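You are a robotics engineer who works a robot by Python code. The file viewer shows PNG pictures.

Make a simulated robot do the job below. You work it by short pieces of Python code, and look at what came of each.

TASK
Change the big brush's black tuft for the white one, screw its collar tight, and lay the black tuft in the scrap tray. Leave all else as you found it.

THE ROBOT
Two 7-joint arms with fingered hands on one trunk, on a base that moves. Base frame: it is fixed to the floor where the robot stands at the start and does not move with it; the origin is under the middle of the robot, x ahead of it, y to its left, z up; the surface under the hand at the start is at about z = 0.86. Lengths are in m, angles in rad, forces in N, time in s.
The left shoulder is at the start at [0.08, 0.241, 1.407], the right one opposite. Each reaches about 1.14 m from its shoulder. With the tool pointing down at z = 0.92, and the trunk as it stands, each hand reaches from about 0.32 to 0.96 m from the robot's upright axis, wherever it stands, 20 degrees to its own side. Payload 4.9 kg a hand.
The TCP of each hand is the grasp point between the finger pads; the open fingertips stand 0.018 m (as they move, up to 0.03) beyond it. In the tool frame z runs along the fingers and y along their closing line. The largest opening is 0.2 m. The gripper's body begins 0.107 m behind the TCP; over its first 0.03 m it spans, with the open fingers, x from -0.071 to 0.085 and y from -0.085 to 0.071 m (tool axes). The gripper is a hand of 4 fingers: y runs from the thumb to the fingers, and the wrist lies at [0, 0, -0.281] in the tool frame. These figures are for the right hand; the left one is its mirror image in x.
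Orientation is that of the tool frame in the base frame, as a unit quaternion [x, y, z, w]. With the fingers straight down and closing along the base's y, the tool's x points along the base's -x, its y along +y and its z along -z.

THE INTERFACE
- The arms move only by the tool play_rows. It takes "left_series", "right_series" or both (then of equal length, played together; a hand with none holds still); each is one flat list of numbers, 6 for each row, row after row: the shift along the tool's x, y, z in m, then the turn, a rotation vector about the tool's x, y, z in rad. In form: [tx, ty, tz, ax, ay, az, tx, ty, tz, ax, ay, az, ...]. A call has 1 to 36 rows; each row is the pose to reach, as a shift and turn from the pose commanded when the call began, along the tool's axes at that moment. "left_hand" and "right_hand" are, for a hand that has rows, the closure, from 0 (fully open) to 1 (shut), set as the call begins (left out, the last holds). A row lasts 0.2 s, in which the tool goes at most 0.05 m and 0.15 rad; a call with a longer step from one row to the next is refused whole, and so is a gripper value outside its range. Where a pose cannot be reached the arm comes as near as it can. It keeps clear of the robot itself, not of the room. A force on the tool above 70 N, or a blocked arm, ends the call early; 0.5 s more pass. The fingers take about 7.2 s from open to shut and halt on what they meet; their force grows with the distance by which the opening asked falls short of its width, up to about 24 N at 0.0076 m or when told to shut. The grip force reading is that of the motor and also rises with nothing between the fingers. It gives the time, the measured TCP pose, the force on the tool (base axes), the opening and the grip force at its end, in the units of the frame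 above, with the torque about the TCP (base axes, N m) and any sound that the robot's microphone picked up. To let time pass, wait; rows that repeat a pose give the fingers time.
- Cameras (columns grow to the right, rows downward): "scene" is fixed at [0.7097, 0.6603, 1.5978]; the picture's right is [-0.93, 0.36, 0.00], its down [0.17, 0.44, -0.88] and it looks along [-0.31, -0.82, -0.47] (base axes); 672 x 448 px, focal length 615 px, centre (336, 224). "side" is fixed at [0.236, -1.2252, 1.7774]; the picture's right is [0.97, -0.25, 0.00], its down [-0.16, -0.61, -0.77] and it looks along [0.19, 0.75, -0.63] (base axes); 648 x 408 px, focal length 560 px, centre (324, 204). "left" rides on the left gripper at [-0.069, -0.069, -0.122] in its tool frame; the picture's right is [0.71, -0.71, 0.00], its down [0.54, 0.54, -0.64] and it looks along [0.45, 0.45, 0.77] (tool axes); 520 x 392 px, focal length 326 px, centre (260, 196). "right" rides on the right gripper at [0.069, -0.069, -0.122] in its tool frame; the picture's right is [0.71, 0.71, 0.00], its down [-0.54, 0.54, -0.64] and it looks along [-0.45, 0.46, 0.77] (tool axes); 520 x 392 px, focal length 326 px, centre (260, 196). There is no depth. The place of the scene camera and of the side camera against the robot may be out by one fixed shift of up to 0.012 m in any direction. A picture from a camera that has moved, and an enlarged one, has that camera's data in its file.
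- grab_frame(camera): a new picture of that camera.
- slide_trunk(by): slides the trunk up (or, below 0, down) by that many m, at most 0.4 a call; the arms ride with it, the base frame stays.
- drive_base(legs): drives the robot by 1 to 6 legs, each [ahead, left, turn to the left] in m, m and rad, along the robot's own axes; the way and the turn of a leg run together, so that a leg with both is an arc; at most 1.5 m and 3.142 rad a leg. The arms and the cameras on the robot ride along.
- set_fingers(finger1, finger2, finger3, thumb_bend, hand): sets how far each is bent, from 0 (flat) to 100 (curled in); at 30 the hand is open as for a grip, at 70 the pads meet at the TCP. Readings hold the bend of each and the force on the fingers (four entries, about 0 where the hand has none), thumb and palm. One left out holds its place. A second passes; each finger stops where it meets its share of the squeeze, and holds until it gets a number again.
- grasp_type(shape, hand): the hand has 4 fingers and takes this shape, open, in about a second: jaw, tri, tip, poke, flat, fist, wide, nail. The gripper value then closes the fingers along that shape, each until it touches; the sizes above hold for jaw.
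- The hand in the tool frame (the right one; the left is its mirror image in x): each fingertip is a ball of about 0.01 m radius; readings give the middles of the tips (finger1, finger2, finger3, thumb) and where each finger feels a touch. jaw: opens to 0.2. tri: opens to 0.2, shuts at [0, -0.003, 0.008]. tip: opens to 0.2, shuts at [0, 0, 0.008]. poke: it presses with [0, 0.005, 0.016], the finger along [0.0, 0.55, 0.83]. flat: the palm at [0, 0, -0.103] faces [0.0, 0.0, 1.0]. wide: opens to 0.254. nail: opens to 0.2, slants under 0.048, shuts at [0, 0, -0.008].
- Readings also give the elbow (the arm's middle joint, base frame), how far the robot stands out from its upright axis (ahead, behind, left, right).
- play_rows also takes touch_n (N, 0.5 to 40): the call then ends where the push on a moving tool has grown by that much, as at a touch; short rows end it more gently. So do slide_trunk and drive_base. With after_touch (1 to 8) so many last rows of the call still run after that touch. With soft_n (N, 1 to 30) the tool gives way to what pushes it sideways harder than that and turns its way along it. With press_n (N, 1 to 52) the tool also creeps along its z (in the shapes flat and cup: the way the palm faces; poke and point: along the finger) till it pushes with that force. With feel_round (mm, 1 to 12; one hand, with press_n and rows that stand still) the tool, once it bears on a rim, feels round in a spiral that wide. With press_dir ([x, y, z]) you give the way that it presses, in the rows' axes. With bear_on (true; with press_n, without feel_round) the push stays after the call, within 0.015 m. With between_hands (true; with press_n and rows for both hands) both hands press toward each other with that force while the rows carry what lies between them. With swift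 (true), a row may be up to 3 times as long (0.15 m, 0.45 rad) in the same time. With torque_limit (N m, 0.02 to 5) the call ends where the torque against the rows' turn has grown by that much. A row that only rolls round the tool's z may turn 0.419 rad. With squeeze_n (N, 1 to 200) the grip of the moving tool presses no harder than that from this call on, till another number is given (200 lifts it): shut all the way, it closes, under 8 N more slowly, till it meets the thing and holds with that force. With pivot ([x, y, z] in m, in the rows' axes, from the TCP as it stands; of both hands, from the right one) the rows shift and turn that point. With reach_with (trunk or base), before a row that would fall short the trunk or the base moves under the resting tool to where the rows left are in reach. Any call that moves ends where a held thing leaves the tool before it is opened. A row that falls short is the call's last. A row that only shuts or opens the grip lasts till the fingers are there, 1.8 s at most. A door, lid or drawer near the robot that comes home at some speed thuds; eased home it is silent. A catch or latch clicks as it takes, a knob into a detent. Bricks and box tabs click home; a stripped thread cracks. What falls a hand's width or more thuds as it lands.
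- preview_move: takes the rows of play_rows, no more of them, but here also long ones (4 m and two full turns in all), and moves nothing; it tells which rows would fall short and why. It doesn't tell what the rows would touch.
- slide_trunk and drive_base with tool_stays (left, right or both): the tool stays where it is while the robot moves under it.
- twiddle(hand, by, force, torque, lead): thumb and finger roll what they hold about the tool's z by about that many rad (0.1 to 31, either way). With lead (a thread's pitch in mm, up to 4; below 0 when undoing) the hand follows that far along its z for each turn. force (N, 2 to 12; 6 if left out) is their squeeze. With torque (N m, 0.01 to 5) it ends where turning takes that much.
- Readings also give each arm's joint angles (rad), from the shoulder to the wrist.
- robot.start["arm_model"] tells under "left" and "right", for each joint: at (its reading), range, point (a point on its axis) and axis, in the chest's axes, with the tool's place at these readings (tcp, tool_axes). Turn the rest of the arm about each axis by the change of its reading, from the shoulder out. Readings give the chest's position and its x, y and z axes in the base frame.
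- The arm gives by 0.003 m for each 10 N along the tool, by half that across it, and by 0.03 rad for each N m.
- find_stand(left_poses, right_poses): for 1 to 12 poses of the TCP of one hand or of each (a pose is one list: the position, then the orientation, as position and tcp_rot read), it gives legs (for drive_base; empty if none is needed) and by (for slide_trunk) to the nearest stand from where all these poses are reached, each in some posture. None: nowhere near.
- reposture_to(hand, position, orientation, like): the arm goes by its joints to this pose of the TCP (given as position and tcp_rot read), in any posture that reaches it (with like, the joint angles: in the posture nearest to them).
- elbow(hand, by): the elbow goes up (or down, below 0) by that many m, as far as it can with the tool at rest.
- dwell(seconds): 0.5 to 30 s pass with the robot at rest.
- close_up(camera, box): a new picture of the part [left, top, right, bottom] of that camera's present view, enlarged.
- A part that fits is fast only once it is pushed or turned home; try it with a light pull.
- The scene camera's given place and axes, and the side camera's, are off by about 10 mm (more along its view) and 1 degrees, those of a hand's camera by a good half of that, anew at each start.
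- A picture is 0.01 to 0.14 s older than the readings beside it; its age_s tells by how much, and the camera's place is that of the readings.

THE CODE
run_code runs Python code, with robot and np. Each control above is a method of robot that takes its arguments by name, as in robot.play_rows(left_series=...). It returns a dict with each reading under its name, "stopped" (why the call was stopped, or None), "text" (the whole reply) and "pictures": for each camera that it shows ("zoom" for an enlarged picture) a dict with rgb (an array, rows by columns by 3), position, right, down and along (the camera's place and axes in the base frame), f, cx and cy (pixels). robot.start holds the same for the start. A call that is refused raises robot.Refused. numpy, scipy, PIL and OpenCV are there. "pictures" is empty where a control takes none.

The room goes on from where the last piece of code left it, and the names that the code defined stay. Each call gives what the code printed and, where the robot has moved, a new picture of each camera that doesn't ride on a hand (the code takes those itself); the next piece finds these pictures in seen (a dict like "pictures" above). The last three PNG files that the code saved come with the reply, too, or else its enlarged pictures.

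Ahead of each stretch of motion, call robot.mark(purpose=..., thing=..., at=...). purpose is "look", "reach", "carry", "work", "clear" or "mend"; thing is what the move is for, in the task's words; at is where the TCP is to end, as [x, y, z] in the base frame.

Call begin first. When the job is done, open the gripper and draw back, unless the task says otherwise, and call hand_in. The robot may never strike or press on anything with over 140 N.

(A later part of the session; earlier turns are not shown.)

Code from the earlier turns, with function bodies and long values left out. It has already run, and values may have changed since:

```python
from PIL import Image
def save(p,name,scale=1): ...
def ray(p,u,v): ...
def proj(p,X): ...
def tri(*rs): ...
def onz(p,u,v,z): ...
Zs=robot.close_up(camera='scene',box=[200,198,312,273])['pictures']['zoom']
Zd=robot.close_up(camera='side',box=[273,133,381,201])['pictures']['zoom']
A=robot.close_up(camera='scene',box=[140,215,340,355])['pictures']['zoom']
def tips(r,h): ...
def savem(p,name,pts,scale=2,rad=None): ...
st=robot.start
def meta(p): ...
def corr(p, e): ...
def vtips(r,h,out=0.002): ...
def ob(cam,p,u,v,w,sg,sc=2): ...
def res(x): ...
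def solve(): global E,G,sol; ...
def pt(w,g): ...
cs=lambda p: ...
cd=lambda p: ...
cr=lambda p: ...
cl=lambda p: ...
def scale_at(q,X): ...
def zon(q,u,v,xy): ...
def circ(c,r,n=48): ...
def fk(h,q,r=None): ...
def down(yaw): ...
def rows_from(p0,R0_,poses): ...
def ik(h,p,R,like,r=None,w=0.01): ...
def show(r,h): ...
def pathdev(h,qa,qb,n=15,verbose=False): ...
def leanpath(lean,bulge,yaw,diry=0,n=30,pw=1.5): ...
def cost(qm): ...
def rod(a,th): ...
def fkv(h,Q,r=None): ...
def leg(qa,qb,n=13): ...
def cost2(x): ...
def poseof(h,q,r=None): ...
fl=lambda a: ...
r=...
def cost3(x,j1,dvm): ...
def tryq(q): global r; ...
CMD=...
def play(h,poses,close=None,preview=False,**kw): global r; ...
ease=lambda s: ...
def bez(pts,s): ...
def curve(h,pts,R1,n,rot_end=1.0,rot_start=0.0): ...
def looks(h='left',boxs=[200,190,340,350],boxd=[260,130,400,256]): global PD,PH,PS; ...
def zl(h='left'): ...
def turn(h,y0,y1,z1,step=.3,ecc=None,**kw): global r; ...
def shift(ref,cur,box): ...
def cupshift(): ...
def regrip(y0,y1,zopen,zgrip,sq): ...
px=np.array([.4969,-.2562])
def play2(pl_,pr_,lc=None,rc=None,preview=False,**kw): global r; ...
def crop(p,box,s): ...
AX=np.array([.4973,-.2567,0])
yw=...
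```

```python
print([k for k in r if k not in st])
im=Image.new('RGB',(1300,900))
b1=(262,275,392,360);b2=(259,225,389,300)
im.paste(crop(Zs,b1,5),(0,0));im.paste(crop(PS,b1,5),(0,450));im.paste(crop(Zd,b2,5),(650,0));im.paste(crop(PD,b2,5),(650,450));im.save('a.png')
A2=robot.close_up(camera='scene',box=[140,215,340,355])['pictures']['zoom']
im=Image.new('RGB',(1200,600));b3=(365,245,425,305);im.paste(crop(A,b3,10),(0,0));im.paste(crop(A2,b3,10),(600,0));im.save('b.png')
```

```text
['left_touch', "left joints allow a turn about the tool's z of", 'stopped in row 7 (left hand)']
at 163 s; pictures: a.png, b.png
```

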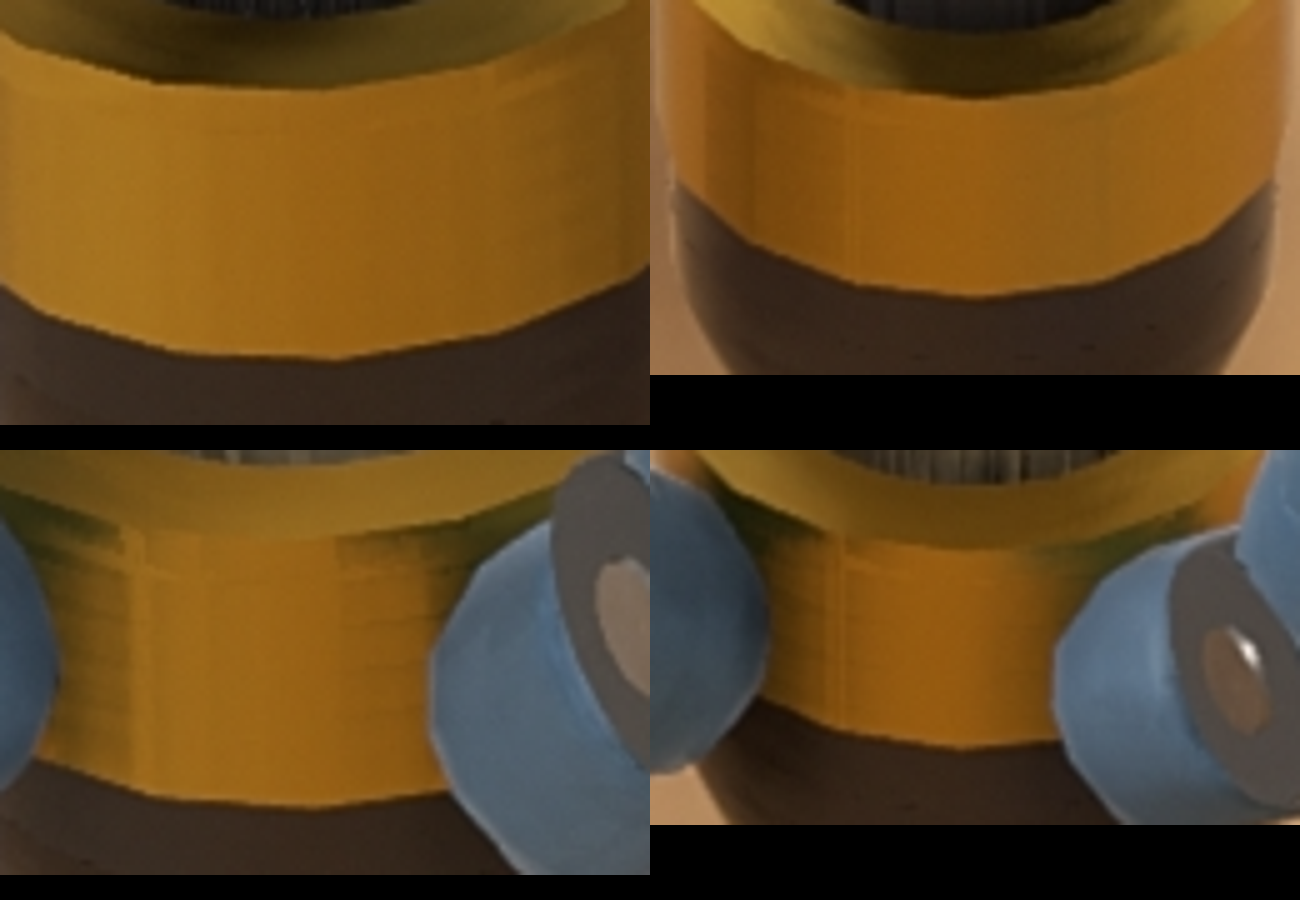

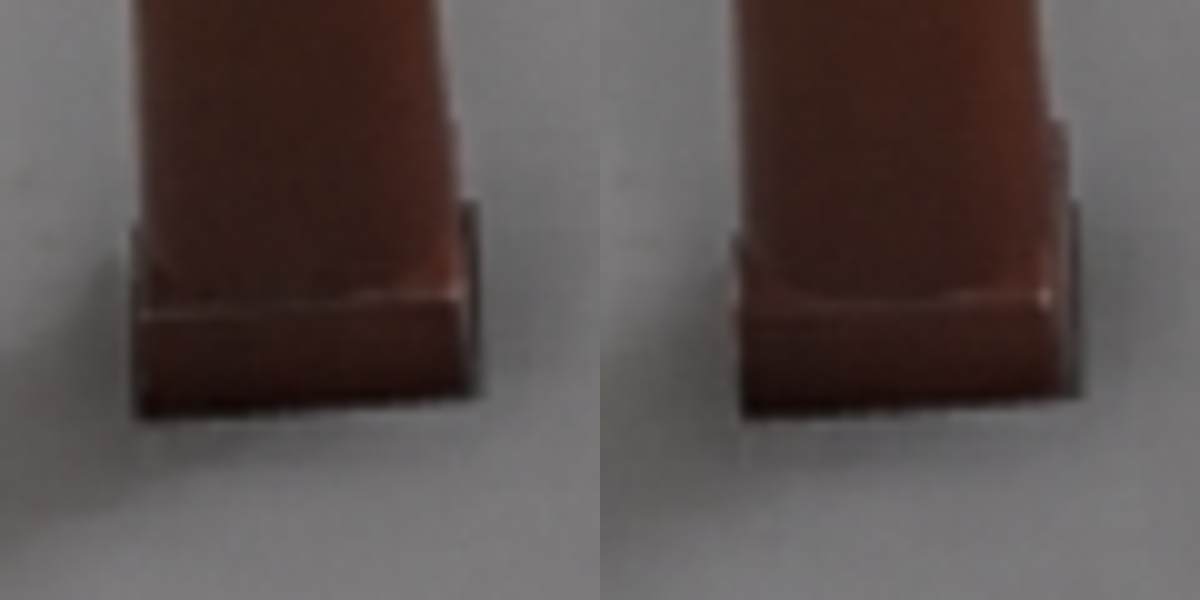

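```python
LP=np.array([.47,.22,1.22]);p=CMD['left'][0]
robot.mark(purpose='clear',thing='collar',at=fl(LP))
play('left',[CMD['left']]*2,close=1-.062/.2)
assert r['left_grip_width']>.055
poses=curve('left',[(p[0],p[1],1.15),(p[0],p[1],1.2),(p[0],p[1],1.23),(.48,.05,1.22),LP],CMD['left'][1],25)
print([np.round(a,3) for a,_ in poses[:10]])
if play('left',poses,preview=True): play('left',poses,close=0)
PS=robot.close_up(camera='scene',box=[200,198,312,273])['pictures']['zoom'];save(PS,'a.png',2)
PD=robot.close_up(camera='side',box=[273,133,381,201])['pictures']['zoom'];save(PD,'b.png',2);cupshift()
save(robot.close_up(camera='side',box=[270,180,470,350])['pictures']['zoom'],'c.png',2)
```

```text
t 163.9 stopped None
 pos [0.4977, -0.2566, 1.0452] yaw/tilt [ 1.8474 -0.      0.01  ] F [0.2, -0.3, 0.4] T [0.0, -0.02, -0.02] w 0.0613 gf 0.0
 ff [0.1, 0.0, 0.0, 0.1, 0.0, 0.0] tips [[-0.0407, 0.0005, 0.008], [-0.0004, 0.0403, 0.0077], [0.0407, -0.0001, 0.0082], [0.0003, -0.0408, 0.008]] q [-0.094, 1.326, -1.501, 1.634, 1.328, -1.662, -1.157]
   left_mean force : [-0.28, 0.43, 0.11]
   right_mean force : [0.17, -0.05, -0.09]
   left joints allow a turn about the tool's z of : [1.745, -4.189]
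[array([ 0.498, -0.256,  1.048]), array([ 0.498, -0.256,  1.054]), array([ 0.498, -0.256,  1.065]), array([ 0.498, -0.256,  1.079]), array([ 0.498, -0.256,  1.094]), array([ 0.498, -0.256,  1.111]), array([ 0.498, -0.254,  1.127]), array([ 0.498, -0.252,  1.144]), array([ 0.498, -0.247,  1.159]), array([ 0.497, -0.238,  1.173])]
every row is in reach
t 170.0 stopped None
 pos [0.4772, 0.2203, 1.2191] yaw/tilt [ 1.8474 -0.      0.01  ] F [-0.2, -0.8, 0.4] T [-0.01, 0.01, 0.01] w 0.197 gf 0.0
 ff [0.1, 0.1, 0.0, 0.0, 0.1, 0.1] tips [[-0.1105, 0.0, 0.0074], [-0.0005, 0.1104, 0.008], [0.11, -0.0006, 0.008], [-0.0005, -0.1094, 0.0078]] q [1.044, 1.604, -1.333, 2.368, 1.759, -1.721, -1.525]
   left joints allow a turn about the tool's z of : [1.396, -4.538]
cup moved mm [ 0.0028 -0.0821 -0.0152] 1.0 1.0
at 170 s; pictures: scene, side, a.png, b.png, c.png
```

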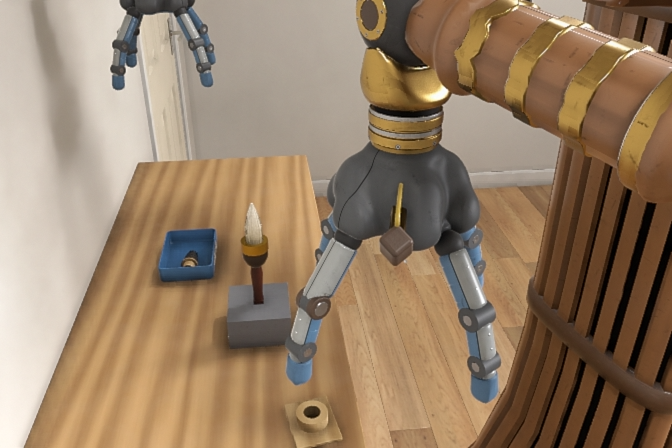

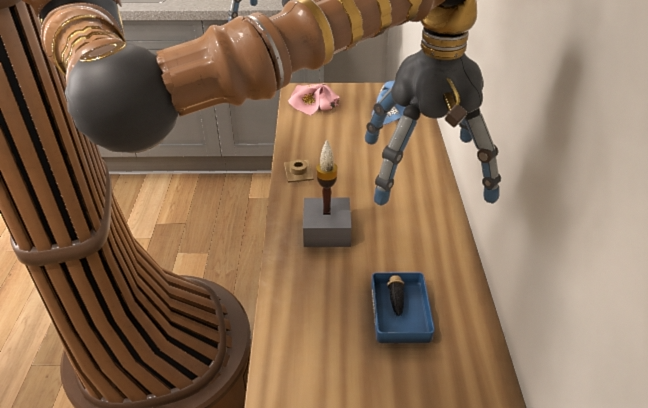

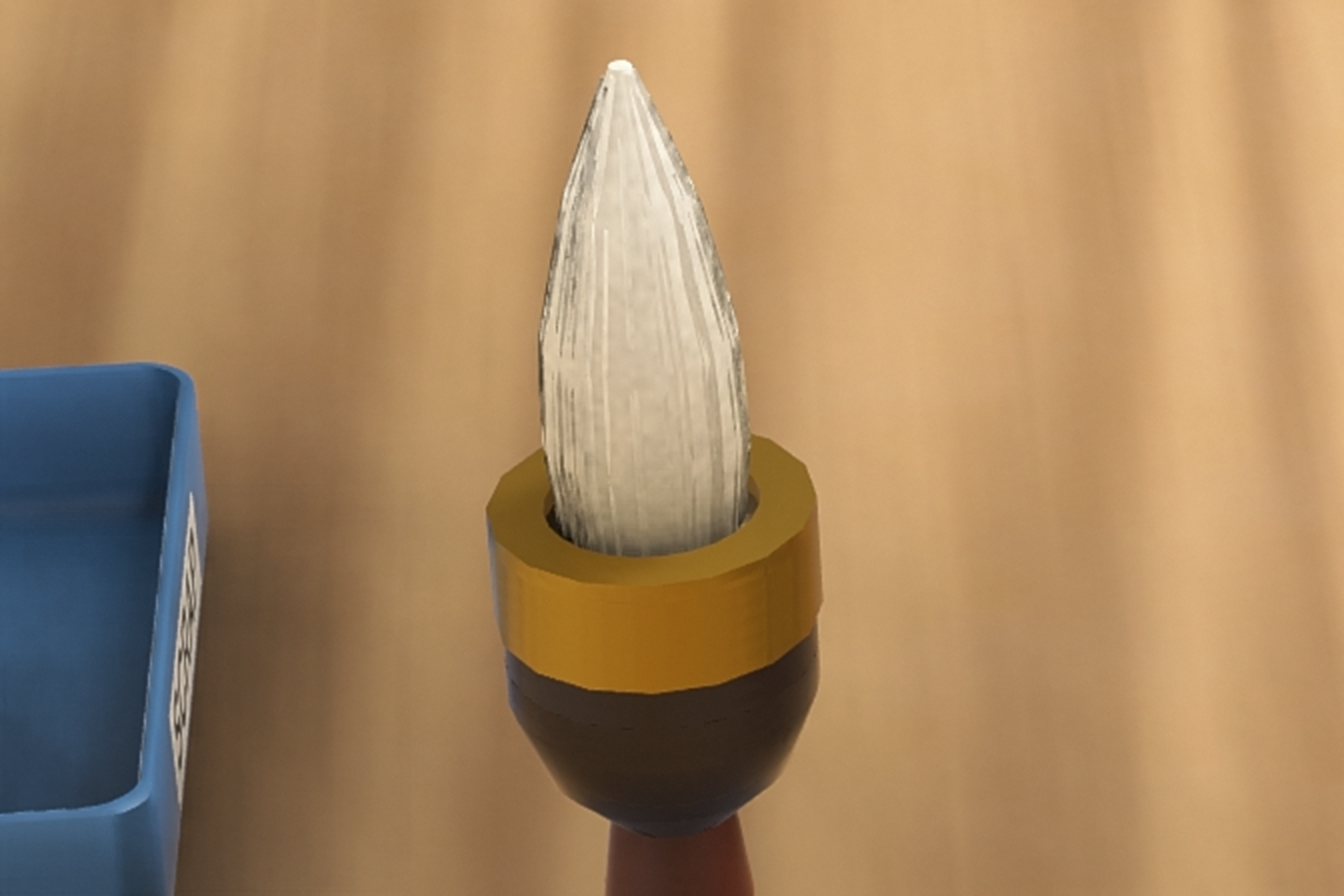

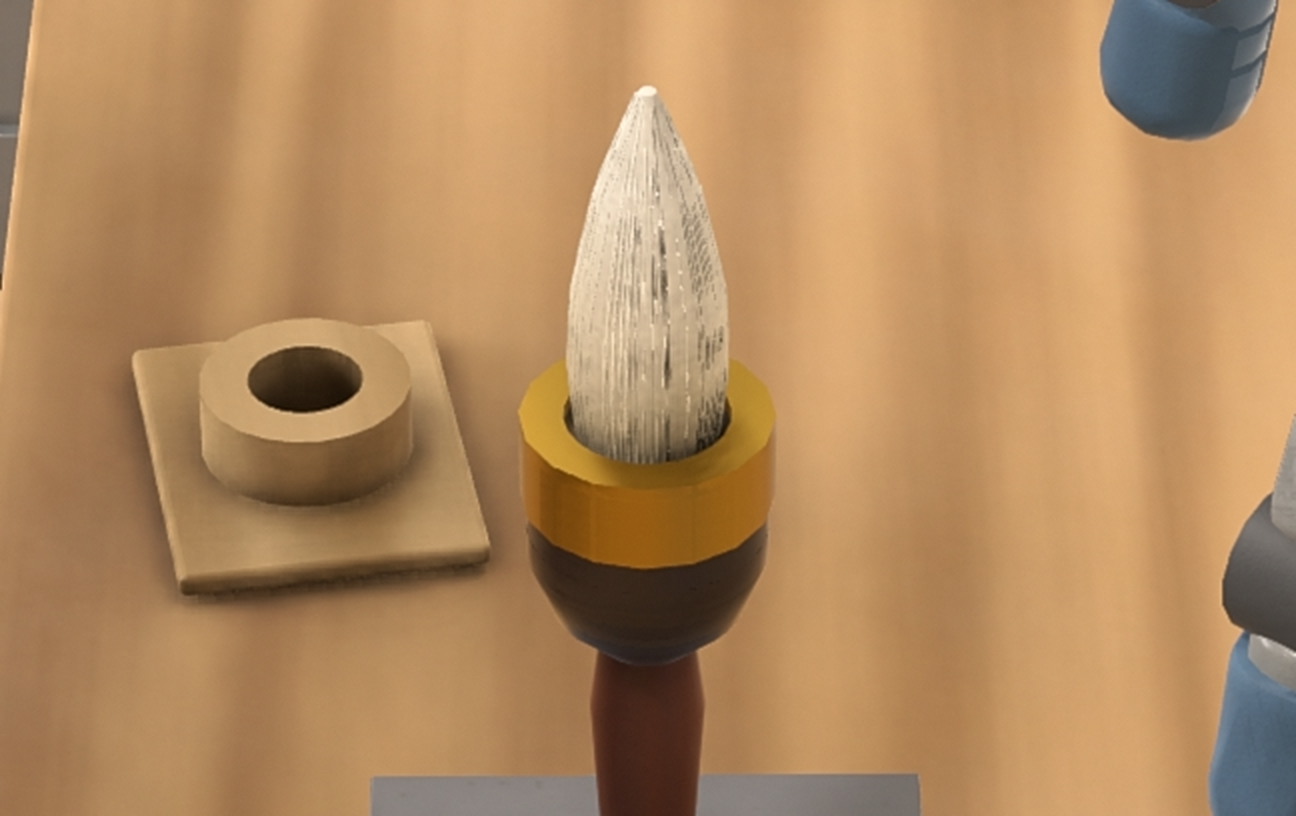

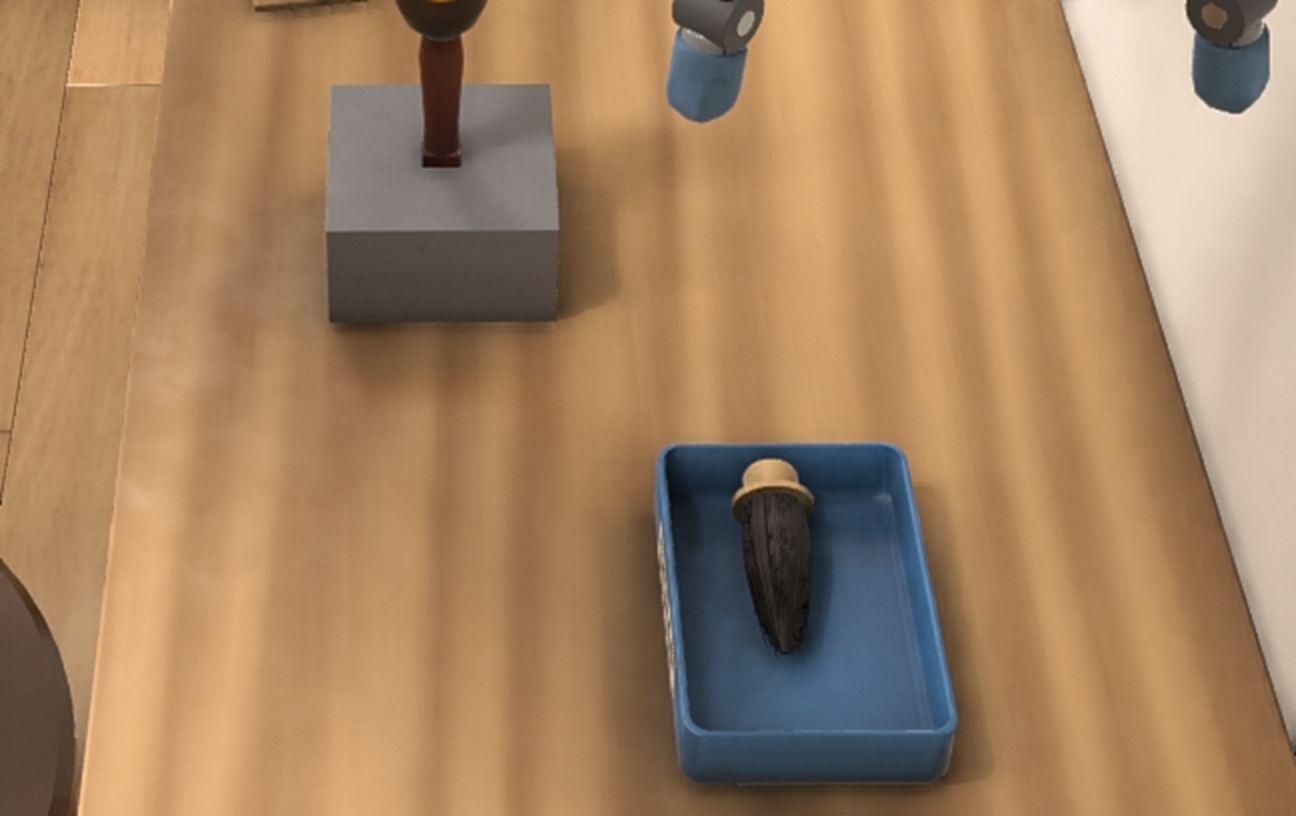

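Request:
hand_in()

```text
Handed in.
```

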